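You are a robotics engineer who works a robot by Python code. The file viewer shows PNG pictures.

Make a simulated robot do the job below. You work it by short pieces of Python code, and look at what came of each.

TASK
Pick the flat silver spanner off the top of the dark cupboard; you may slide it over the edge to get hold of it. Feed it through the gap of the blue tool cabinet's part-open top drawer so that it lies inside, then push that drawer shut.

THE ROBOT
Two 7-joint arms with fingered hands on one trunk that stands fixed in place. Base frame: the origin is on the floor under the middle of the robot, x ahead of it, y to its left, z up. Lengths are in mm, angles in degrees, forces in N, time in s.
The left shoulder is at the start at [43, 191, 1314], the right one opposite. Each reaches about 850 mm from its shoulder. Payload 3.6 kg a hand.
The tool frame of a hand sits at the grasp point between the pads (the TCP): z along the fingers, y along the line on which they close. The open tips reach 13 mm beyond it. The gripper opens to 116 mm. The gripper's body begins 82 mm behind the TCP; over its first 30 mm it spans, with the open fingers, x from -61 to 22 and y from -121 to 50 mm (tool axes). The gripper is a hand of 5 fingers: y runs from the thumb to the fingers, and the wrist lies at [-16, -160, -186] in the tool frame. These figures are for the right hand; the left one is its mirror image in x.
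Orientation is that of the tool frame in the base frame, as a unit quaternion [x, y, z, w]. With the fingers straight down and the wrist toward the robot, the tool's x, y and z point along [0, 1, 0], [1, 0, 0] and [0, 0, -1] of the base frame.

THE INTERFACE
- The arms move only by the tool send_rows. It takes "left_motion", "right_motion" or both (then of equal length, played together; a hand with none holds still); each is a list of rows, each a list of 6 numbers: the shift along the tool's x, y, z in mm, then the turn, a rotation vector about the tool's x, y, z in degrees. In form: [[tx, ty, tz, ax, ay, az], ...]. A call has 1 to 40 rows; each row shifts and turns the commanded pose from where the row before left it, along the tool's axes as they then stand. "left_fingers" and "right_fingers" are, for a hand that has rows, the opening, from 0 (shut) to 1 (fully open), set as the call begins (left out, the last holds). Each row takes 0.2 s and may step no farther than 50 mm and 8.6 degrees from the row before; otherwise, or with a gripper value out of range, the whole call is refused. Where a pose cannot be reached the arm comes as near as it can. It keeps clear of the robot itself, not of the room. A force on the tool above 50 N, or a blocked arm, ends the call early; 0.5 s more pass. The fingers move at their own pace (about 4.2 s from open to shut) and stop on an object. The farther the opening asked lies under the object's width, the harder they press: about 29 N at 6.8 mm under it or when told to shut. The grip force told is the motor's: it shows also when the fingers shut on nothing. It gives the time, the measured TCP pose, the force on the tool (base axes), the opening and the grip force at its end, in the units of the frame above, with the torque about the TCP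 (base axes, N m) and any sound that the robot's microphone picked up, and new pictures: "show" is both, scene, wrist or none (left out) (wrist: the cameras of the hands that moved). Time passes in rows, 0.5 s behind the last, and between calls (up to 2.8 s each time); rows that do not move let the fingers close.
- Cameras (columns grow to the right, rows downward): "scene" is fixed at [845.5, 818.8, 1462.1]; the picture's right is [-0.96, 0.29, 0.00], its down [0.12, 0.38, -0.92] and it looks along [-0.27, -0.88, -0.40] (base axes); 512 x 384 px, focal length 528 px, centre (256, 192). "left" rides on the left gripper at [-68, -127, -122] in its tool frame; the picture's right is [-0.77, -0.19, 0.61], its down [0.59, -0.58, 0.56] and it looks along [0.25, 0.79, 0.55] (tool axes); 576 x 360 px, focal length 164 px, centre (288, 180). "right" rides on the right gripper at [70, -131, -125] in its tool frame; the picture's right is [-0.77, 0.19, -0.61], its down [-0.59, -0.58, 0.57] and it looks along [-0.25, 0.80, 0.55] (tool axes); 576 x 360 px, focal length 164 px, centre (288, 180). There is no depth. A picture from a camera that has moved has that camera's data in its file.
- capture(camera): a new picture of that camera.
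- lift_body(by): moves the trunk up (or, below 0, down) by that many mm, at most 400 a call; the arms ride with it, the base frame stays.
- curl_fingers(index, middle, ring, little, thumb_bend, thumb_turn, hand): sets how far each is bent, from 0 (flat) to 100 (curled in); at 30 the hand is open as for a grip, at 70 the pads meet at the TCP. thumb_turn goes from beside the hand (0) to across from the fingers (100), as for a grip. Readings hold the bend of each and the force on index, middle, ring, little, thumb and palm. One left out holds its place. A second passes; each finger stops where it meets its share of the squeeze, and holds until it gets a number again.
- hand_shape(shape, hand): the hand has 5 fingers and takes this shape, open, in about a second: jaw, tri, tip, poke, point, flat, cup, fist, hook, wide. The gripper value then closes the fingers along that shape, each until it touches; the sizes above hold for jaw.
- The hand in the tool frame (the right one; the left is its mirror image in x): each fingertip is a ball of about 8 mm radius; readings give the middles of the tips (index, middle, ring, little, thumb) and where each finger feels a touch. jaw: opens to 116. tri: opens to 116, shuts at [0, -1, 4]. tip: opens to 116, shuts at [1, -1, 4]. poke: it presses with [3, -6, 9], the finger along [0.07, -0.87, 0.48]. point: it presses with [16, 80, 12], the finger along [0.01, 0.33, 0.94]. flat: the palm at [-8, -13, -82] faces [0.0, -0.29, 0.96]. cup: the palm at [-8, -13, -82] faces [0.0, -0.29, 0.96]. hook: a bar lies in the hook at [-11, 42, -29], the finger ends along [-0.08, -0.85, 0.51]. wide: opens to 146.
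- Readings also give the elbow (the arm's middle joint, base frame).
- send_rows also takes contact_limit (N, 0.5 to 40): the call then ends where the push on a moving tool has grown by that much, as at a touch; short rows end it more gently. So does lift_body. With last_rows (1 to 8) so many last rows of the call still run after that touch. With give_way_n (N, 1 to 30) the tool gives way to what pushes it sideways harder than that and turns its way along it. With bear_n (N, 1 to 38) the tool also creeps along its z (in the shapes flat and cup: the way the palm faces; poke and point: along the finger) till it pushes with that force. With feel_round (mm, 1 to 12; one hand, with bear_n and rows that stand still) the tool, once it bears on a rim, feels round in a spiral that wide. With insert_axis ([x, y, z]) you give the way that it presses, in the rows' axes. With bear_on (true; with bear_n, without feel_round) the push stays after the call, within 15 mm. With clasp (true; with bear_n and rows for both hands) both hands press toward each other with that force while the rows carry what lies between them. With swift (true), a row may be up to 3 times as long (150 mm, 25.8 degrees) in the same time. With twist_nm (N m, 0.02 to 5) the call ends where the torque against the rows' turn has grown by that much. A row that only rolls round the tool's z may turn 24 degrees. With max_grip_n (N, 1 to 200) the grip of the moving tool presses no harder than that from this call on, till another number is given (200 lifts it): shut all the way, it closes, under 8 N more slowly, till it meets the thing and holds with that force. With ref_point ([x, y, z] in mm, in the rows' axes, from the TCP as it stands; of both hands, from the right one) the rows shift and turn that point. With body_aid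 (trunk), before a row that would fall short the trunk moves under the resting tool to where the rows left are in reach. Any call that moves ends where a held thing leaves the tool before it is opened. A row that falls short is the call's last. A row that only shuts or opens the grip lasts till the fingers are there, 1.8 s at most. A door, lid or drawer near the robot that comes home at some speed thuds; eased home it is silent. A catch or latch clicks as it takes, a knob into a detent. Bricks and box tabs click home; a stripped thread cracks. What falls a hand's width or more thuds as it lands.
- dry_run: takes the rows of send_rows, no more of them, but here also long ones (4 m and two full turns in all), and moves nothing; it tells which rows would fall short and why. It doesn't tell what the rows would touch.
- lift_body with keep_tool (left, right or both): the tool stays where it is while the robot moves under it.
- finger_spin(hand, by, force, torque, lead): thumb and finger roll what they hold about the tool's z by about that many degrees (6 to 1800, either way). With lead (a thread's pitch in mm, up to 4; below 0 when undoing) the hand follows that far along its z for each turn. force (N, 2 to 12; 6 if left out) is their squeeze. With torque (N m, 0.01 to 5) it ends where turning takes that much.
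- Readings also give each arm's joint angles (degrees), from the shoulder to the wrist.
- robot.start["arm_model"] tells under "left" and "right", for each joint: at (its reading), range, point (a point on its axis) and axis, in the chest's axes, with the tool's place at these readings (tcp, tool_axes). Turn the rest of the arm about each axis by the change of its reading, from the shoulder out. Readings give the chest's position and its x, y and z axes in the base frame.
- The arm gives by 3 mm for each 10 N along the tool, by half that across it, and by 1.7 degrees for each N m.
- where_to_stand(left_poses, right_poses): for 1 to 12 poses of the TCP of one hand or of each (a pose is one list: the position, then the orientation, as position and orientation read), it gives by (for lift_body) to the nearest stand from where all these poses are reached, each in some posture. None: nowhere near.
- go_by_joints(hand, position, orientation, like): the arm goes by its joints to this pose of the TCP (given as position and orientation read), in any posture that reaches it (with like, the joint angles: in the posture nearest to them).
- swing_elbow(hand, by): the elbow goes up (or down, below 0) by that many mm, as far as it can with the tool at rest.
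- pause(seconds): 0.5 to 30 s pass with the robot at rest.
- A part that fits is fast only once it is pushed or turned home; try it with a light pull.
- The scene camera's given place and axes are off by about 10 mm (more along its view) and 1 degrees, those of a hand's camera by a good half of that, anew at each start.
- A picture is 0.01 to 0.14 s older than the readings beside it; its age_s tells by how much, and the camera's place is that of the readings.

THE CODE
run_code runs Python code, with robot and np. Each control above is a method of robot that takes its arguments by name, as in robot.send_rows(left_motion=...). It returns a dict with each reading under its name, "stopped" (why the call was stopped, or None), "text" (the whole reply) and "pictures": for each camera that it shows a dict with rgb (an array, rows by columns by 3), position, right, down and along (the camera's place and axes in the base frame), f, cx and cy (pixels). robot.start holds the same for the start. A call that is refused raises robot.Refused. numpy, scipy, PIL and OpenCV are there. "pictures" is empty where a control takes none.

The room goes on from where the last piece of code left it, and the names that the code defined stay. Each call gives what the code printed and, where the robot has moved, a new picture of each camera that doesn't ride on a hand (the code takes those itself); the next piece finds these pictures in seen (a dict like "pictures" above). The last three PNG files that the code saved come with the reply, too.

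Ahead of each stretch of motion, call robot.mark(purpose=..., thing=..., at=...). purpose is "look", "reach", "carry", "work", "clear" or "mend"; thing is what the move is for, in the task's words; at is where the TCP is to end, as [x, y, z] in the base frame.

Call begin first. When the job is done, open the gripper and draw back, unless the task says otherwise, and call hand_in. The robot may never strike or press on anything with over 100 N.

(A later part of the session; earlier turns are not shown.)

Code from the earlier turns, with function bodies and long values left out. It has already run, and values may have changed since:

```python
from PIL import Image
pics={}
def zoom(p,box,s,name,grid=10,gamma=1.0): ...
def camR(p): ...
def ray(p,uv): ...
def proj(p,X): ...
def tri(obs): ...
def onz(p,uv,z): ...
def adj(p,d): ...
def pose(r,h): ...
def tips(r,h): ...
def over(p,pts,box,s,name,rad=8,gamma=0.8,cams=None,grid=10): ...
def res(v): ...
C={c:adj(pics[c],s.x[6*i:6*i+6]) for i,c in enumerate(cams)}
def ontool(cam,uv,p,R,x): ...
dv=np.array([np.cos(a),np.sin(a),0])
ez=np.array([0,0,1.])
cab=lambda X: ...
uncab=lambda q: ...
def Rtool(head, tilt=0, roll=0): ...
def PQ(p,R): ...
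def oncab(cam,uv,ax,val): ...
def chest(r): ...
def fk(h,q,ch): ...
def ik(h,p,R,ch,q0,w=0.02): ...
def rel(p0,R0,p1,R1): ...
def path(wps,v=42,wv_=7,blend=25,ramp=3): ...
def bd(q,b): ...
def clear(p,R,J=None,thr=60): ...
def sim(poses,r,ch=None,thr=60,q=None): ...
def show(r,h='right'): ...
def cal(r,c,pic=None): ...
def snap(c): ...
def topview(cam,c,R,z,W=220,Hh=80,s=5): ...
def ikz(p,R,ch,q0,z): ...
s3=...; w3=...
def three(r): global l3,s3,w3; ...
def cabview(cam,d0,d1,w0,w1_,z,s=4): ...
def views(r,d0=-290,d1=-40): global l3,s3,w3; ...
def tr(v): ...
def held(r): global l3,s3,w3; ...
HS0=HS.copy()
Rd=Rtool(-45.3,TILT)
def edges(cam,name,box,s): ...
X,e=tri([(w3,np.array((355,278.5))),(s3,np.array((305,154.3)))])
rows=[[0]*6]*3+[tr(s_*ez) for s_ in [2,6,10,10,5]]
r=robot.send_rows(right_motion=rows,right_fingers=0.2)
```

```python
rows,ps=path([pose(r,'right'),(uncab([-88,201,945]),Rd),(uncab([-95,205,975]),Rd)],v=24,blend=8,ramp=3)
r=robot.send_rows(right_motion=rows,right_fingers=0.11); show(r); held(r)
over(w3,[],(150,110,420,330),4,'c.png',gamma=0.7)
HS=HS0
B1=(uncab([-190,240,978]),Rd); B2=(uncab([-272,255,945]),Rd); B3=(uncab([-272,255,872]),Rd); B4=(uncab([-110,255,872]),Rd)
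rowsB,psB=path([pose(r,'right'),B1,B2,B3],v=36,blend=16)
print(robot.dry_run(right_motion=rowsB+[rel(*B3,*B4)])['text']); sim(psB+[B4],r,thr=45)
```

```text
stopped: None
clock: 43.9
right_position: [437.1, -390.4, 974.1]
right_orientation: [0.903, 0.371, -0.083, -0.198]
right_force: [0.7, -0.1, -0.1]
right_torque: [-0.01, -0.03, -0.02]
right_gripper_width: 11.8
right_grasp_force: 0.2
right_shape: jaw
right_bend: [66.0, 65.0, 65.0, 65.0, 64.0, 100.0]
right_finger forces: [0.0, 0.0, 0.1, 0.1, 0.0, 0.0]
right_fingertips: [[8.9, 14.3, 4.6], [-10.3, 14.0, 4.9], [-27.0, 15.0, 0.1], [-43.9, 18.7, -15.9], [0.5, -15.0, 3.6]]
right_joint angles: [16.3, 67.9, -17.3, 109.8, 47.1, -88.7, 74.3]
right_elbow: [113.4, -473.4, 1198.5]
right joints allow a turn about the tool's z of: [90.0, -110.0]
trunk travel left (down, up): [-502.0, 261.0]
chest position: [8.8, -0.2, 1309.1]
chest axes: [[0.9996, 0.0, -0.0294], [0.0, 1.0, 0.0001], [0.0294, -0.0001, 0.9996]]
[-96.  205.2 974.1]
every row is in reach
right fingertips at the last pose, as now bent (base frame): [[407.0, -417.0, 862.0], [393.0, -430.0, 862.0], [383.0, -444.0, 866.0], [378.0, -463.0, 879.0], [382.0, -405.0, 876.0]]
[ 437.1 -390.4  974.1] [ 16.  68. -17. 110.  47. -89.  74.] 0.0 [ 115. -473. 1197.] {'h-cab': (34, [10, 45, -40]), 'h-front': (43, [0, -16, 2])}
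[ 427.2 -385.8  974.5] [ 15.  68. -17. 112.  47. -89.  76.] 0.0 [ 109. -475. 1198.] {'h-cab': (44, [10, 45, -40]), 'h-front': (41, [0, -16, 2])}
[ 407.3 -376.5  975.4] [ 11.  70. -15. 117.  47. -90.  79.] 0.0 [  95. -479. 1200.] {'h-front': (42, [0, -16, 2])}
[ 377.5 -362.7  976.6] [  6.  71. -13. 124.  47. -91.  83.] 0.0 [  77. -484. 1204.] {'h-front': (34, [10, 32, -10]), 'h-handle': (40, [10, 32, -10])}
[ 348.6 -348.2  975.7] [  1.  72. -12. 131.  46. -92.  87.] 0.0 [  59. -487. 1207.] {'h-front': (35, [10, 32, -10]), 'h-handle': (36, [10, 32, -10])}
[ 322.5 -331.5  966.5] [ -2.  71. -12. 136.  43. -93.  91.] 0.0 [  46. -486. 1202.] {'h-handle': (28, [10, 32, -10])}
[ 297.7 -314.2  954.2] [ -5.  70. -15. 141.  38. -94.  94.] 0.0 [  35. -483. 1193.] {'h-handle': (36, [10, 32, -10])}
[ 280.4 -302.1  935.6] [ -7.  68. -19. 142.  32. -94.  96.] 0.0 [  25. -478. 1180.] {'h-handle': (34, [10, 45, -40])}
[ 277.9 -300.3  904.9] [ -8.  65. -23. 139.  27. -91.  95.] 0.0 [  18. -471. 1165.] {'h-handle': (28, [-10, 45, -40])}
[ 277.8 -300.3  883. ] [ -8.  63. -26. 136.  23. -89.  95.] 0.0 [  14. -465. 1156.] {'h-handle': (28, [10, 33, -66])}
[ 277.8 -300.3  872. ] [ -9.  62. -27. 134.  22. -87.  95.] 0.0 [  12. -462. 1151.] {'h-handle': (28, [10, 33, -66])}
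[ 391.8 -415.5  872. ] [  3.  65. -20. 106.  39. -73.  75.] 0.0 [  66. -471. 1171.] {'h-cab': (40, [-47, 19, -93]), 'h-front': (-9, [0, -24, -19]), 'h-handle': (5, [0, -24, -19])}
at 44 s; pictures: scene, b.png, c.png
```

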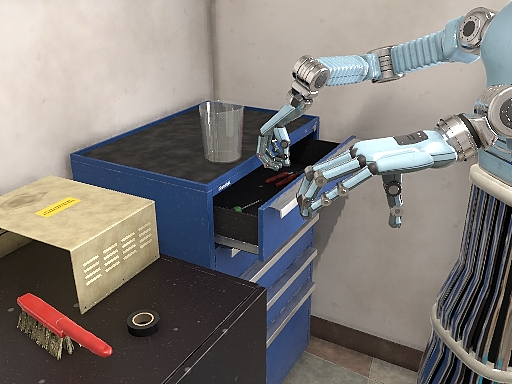

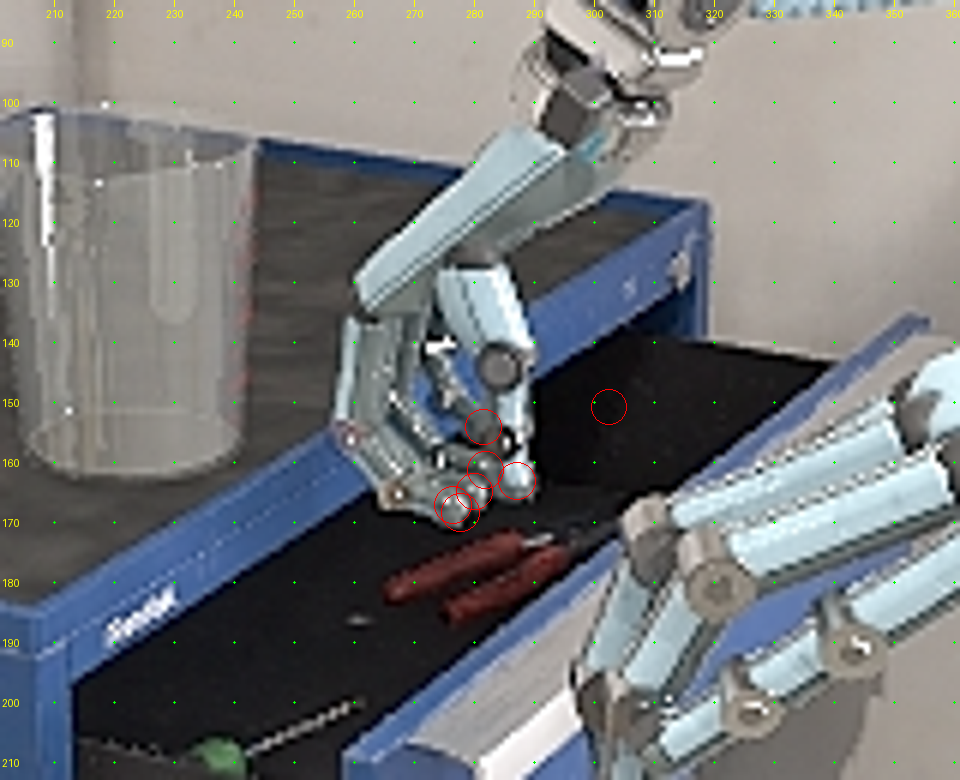

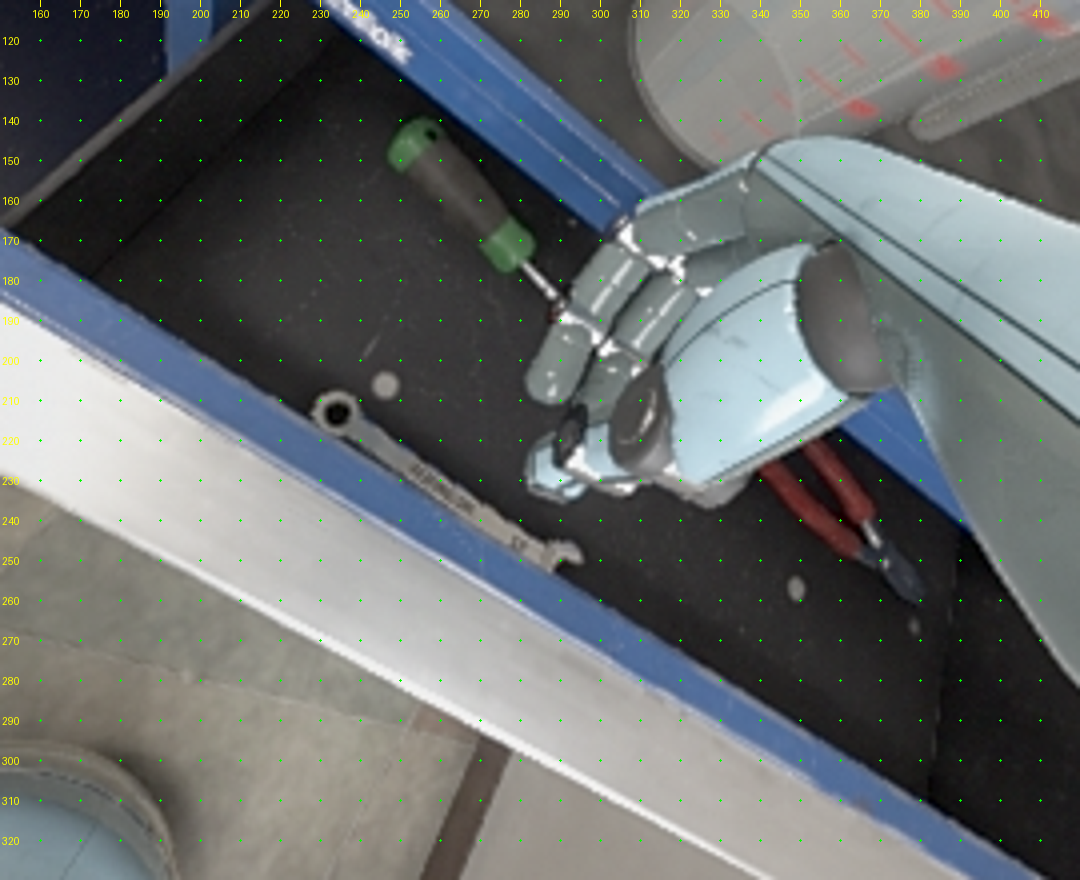

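```python
robot.mark(purpose='reach',thing='handle of the top drawer',at=[float(v) for v in B3[0]])
r=robot.send_rows(right_motion=rowsB); print(r['stopped'],cab(r['right_position']),r['right_force'],r['right_finger forces'])
if not r['stopped'] and np.linalg.norm(cab(r['right_position'])-[-272,255,872])<8:
    robot.mark(purpose='work',thing='top drawer (push it shut)',at=[float(v) for v in B4[0]])
    p_,R_=pose(r,'right')
    steps=[6,8,6,6,9,12,14,14,14,14,14,12,9,5]
    r=robot.send_rows(right_motion=[tr(s_*dv) for s_ in steps])
show(r); held(r)
edges(w3,'c.png',(100,60,500,360),3); edges(s3,'b.png',(190,100,340,270),6)
```

```text
None [-272.   254.7  873.1] [0.4, -0.3, 0.4] [0.1, 0.0, 0.0, 0.1, 0.0, 0.0]
stopped: None
clock: 49.4
right_position: [378.2, -399.7, 872.6]
right_orientation: [0.901, 0.372, -0.083, -0.204]
right_force: [-2.2, 4.0, -0.9]
right_torque: [-0.04, -0.01, 0.07]
right_gripper_width: 11.9
right_grasp_force: 0.1
right_shape: jaw
right_bend: [66.0, 65.0, 65.0, 65.0, 64.0, 100.0]
right_finger forces: [0.0, 4.4, 0.0, 0.1, 0.1, 0.0]
right_fingertips: [[8.9, 14.3, 4.6], [-10.1, 14.6, 5.7], [-27.0, 15.0, 0.1], [-43.9, 18.7, -15.9], [0.5, -15.0, 3.6]]
right_touch: [-, [-9.8, 50.8, -58.2], -, -, -]
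right_joint angles: [1.6, 66.0, -20.6, 109.9, 37.7, -74.3, 77.6]
right_elbow: [58.5, -475.3, 1171.2]
right joints allow a turn about the tool's z of: [90.0, -30.0]
trunk travel left (down, up): [-502.0, 261.0]
chest position: [8.8, 0.3, 1308.8]
chest axes: [[0.9996, 0.0003, -0.0295], [-0.0003, 1.0, -0.0002], [0.0295, 0.0002, 0.9996]]
[-130.8  253.6  872.6]
at 49 s; pictures: scene, c.png, b.png
```

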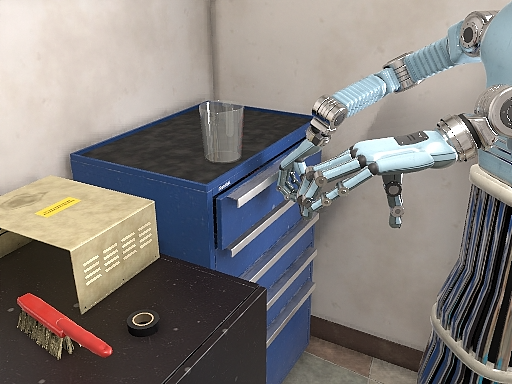

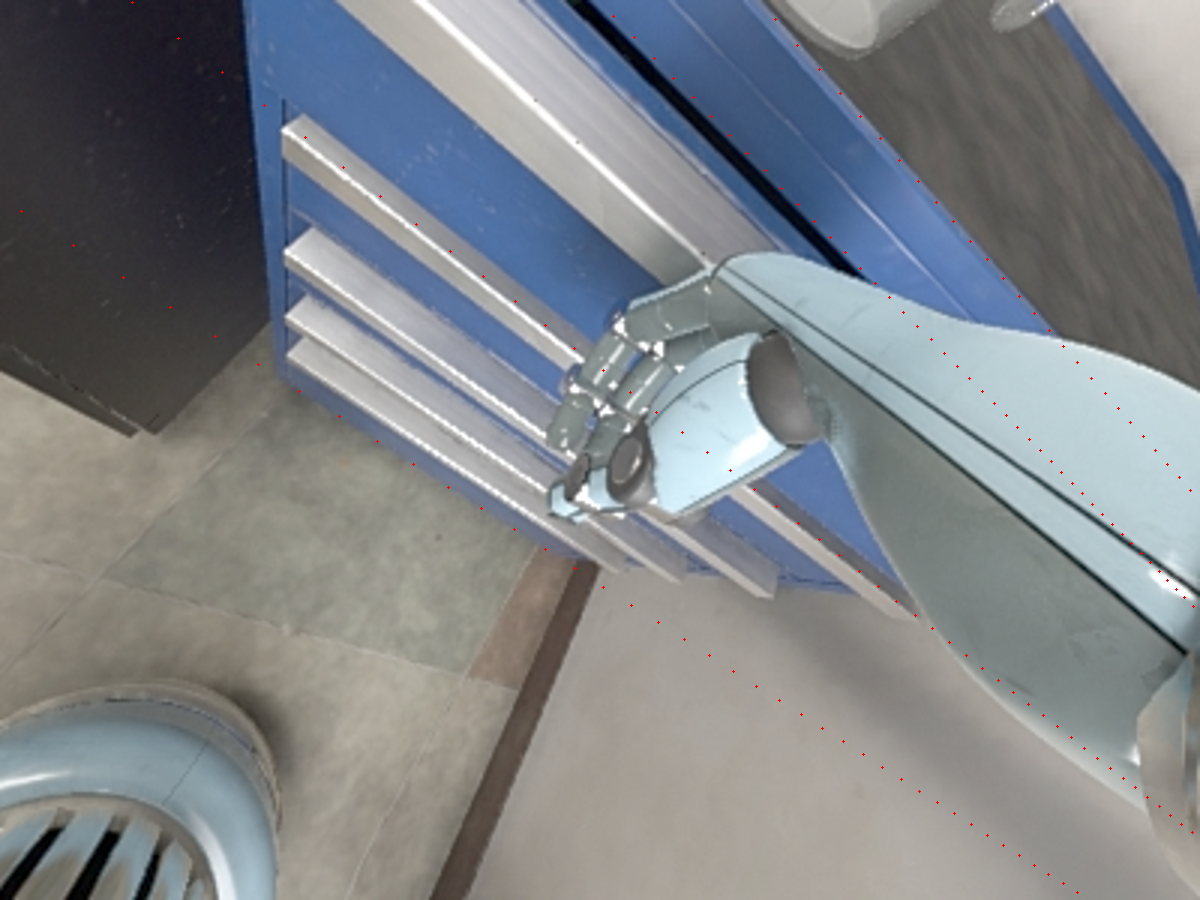

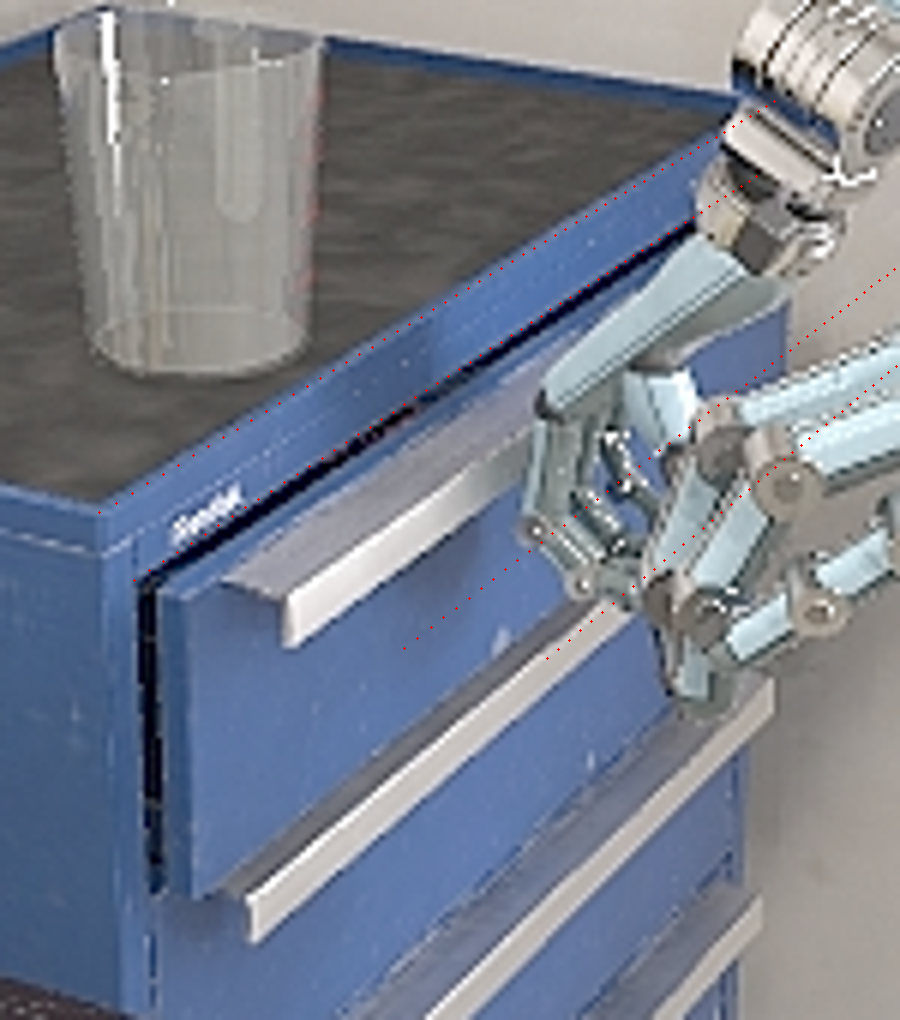

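```python
print(oncab(s3,(238,200),1,48))
robot.mark(purpose='work',thing='top drawer (push it shut)',at=[float(v) for v in uncab([-105,254,872])])
p_,R_=pose(r,'right')
r=robot.send_rows(right_motion=[tr(s_*dv) for s_ in [3,4.5,4.5,4.5,3.5,3,2,2,2,2,1.5,1.5]],contact_limit=9)
show(r); held(r)
zoom(w3,(100,0,500,300),3,'c.png',grid=0); zoom(s3,(190,160,300,280),8,'b.png',gamma=0.8)
```

```text
[-57.   48.  923.5]
stopped: stopped in row 9 (right hand): the force on the tool changed by as much as was asked; the commanded pose now lies on the row's line, as far along as the tool got
clock: 51.6
right_position: [394.7, -416.5, 872.8]
right_orientation: [0.903, 0.371, -0.081, -0.203]
right_force: [-4.8, 4.4, -1.0]
right_torque: [-0.11, -0.15, -0.08]
right_gripper_width: 11.8
right_grasp_force: 0.1
right_shape: jaw
right_bend: [66.0, 66.0, 65.0, 65.0, 66.0, 100.0]
right_finger forces: [0.1, 5.3, 0.0, 0.1, 0.0, 0.0]
right_fingertips: [[8.9, 14.3, 4.6], [-9.5, 13.6, 4.8], [-27.0, 15.0, 0.1], [-43.9, 18.7, -15.9], [0.5, -15.0, 3.6]]
right_touch: [-, [-9.7, 51.1, -57.6], -, -, -]
right_joint angles: [4.0, 65.6, -20.7, 105.1, 39.2, -72.9, 74.4]
right_elbow: [68.1, -474.9, 1173.5]
right joints allow a turn about the tool's z of: [90.0, -30.0]
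trunk travel left (down, up): [-502.0, 260.0]
chest position: [8.5, 0.3, 1308.8]
chest axes: [[0.9996, -0.0001, -0.0292], [0.0001, 1.0, -0.0003], [0.0292, 0.0003, 0.9996]]
heard: click
stopped in row 9 (right hand): the force on the tool changed by as much as was asked; the commanded pose now lies on the row's line, as far along as the tool got
[-107.2  253.7  872.8]
at 52 s; pictures: scene, c.png, b.png
```

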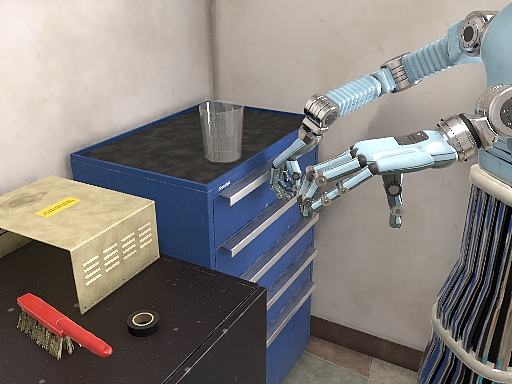

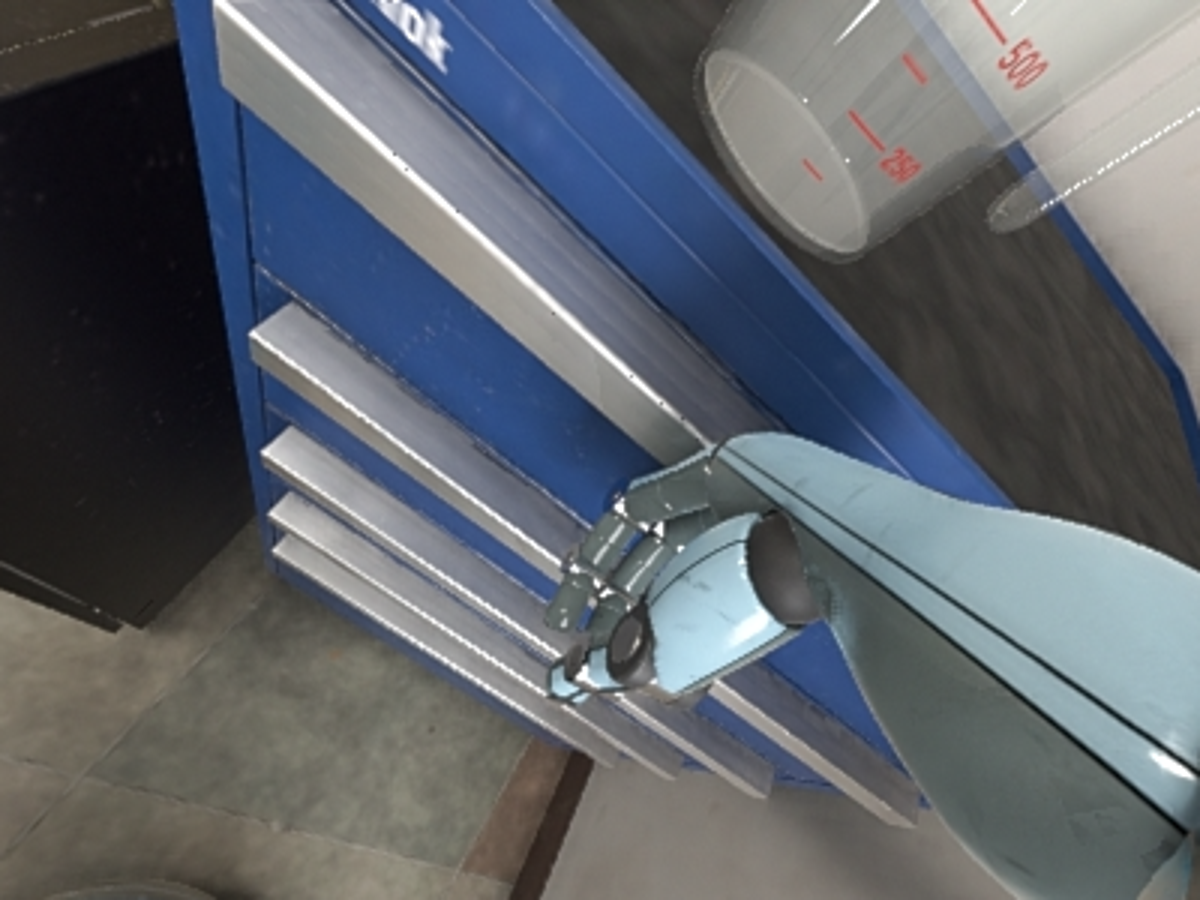

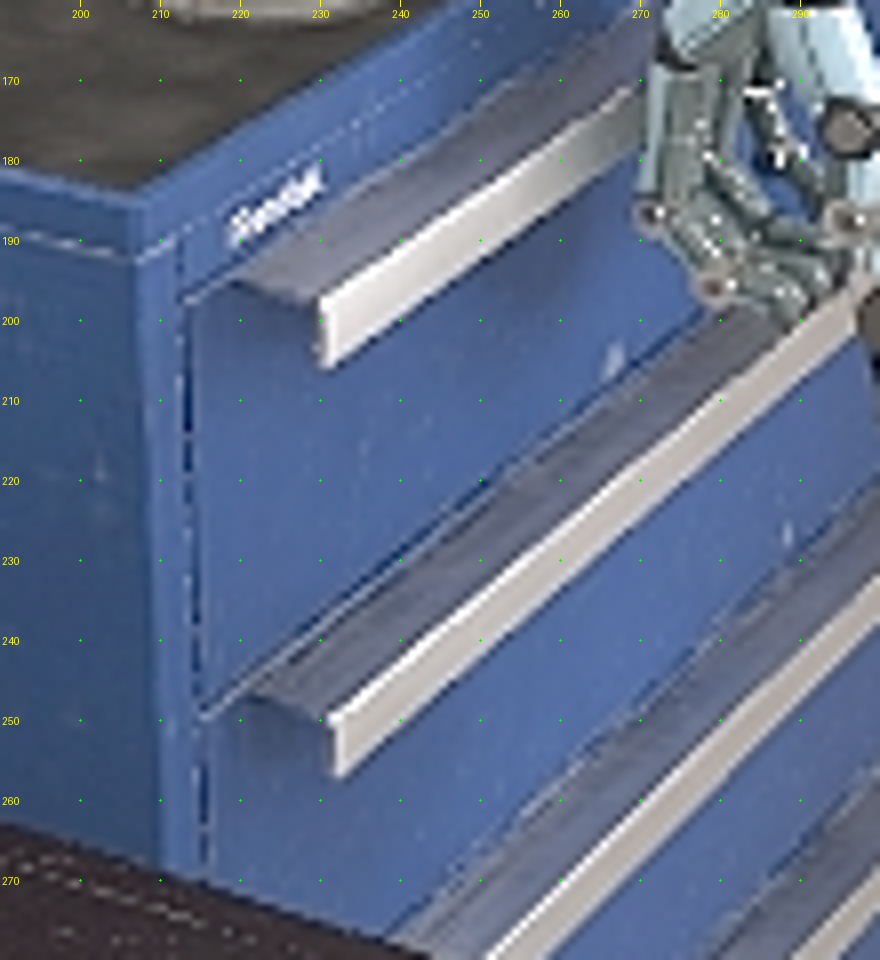

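```python
E=(uncab([-235,254,900]),Rd)
robot.mark(purpose='clear',thing='top drawer',at=[float(v) for v in E[0]])
rows,ps=path([pose(r,'right'),E],v=20,ramp=3)
r=robot.send_rows(right_motion=rows,right_fingers=1); show(r); held(r)
zoom(w3,(0,0,576,360),2,'c.png',grid=0); zoom(s3,(190,160,300,280),8,'b.png',gamma=0.8)
Image.fromarray(np.hstack([pics['scene']['rgb'],s3['rgb']])).resize((1536,576)).save('a.png')
print(oncab(s3,(230,197.3),1,48),oncab(s3,(231.3,249),1,48))
```

```text
stopped: None
clock: 53.8
right_position: [305.5, -326.6, 900.7]
right_orientation: [0.902, 0.373, -0.08, -0.201]
right_force: [0.3, -0.7, 0.3]
right_torque: [0.01, -0.02, 0.04]
right_gripper_width: 115.6
right_grasp_force: 0.1
right_shape: jaw
right_bend: [30.0, 30.0, 30.0, 30.0, 30.0, 98.0]
right_finger forces: [0.1, 0.1, 0.1, 0.1, 0.0, 0.0]
right_fingertips: [[9.2, 66.6, 4.4], [-9.8, 66.5, 4.1], [-27.9, 65.1, -0.8], [-43.6, 66.2, -20.3], [0.2, -67.6, 3.6]]
right_joint angles: [-7.2, 66.4, -19.8, 132.5, 30.6, -86.0, 90.6]
right_elbow: [20.6, -473.3, 1172.3]
right joints allow a turn about the tool's z of: [150.0, -50.0]
trunk travel left (down, up): [-502.0, 260.0]
chest position: [8.9, -0.1, 1308.8]
chest axes: [[0.9996, 0.0, -0.0296], [0.0, 1.0, 0.0001], [0.0296, -0.0001, 0.9996]]
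[-233.9  253.8  900.7]
[-34.1  48.  925.6] [-34.2  48.  779.9]
at 54 s; pictures: scene, c.png, b.png, a.png
```

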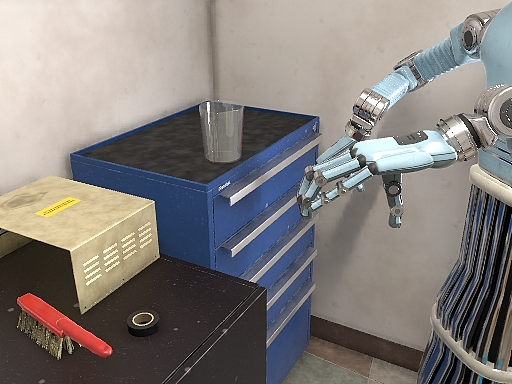

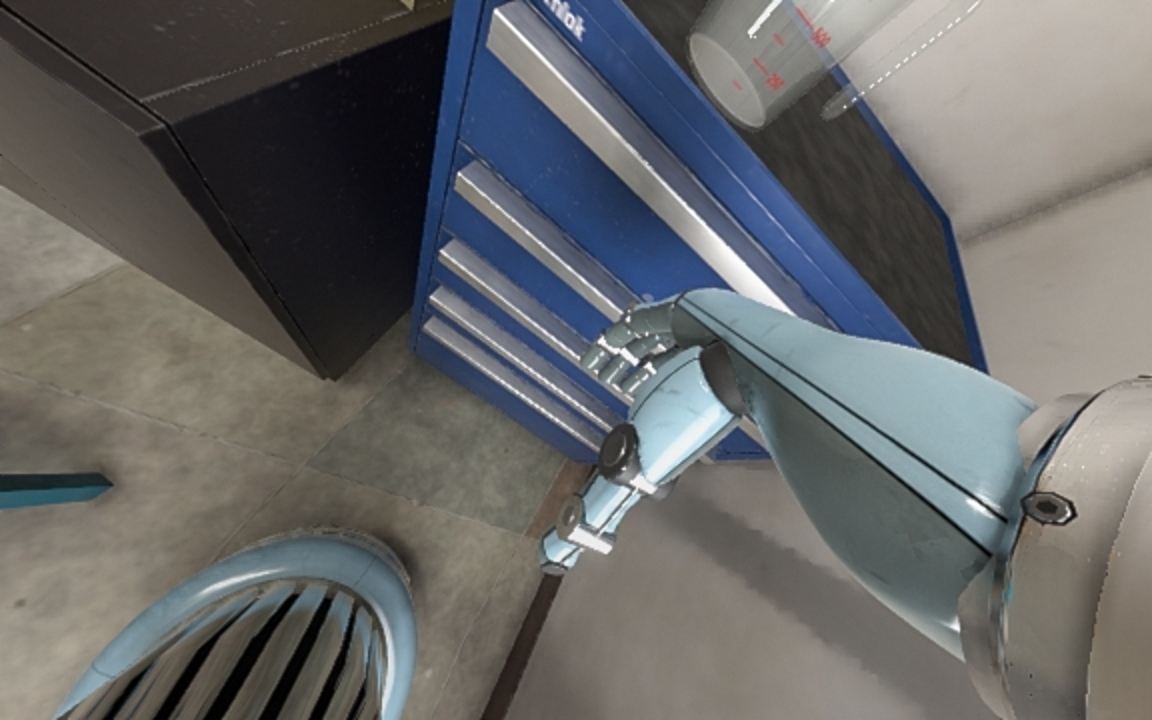

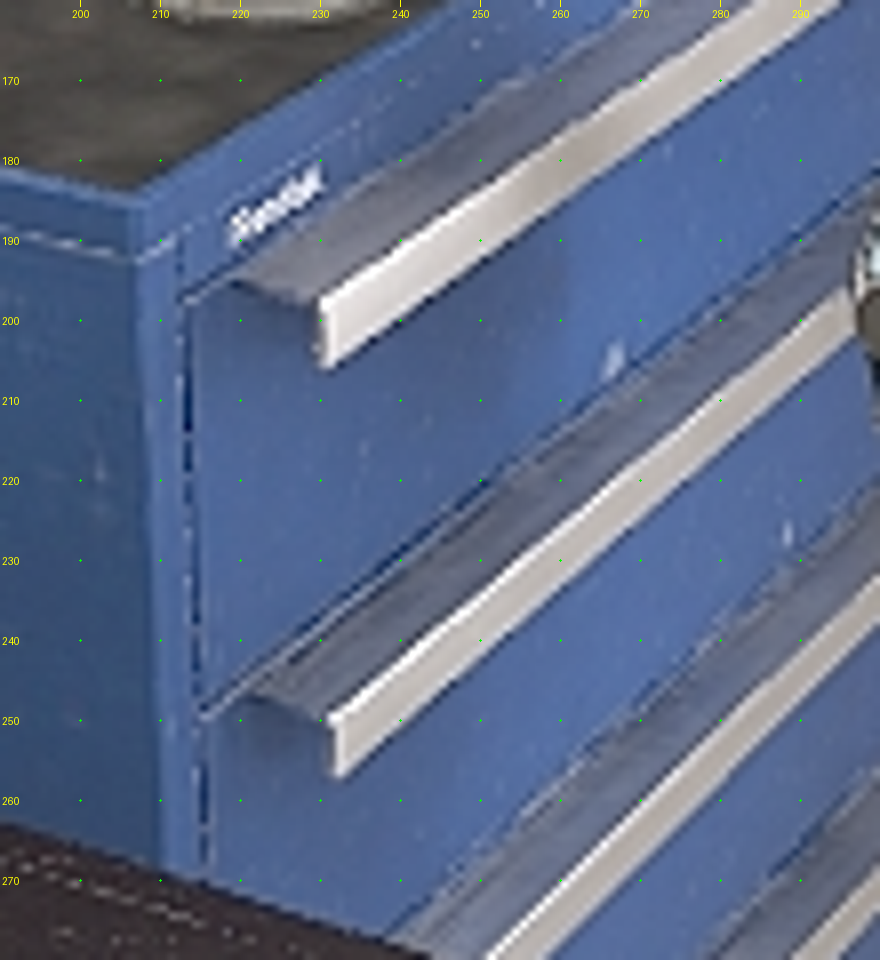

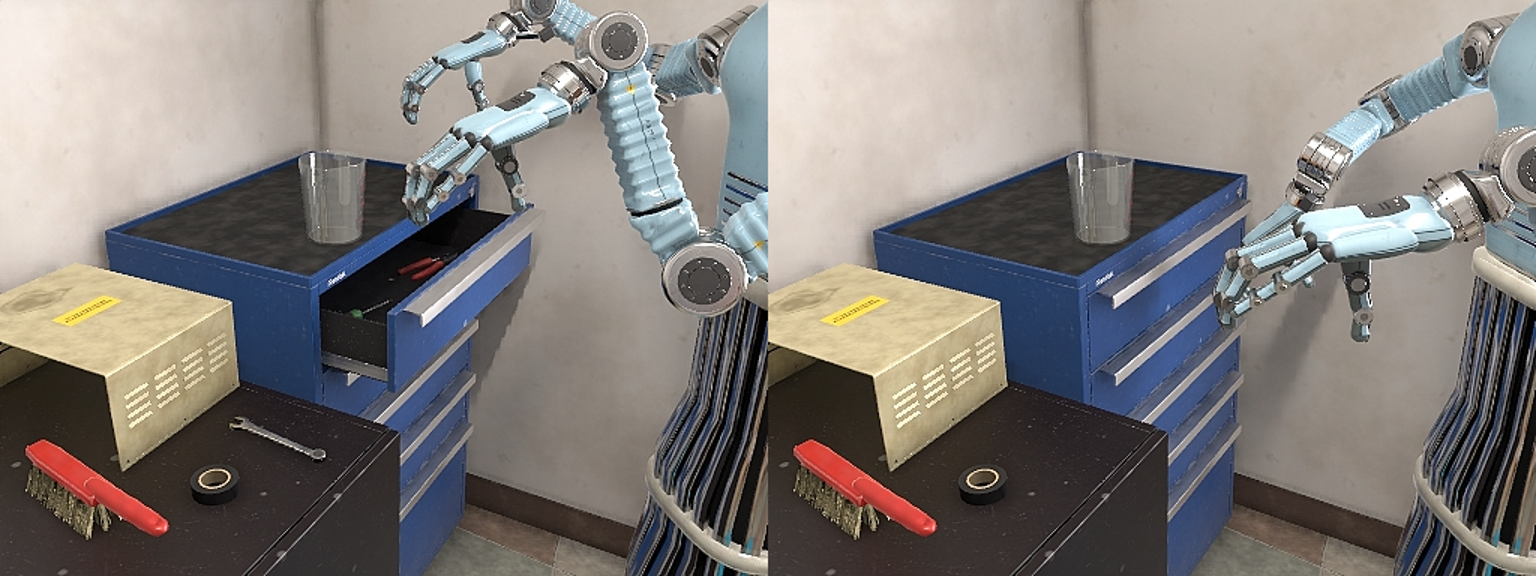

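Request:
hand_in()

```text
Handed in.
```

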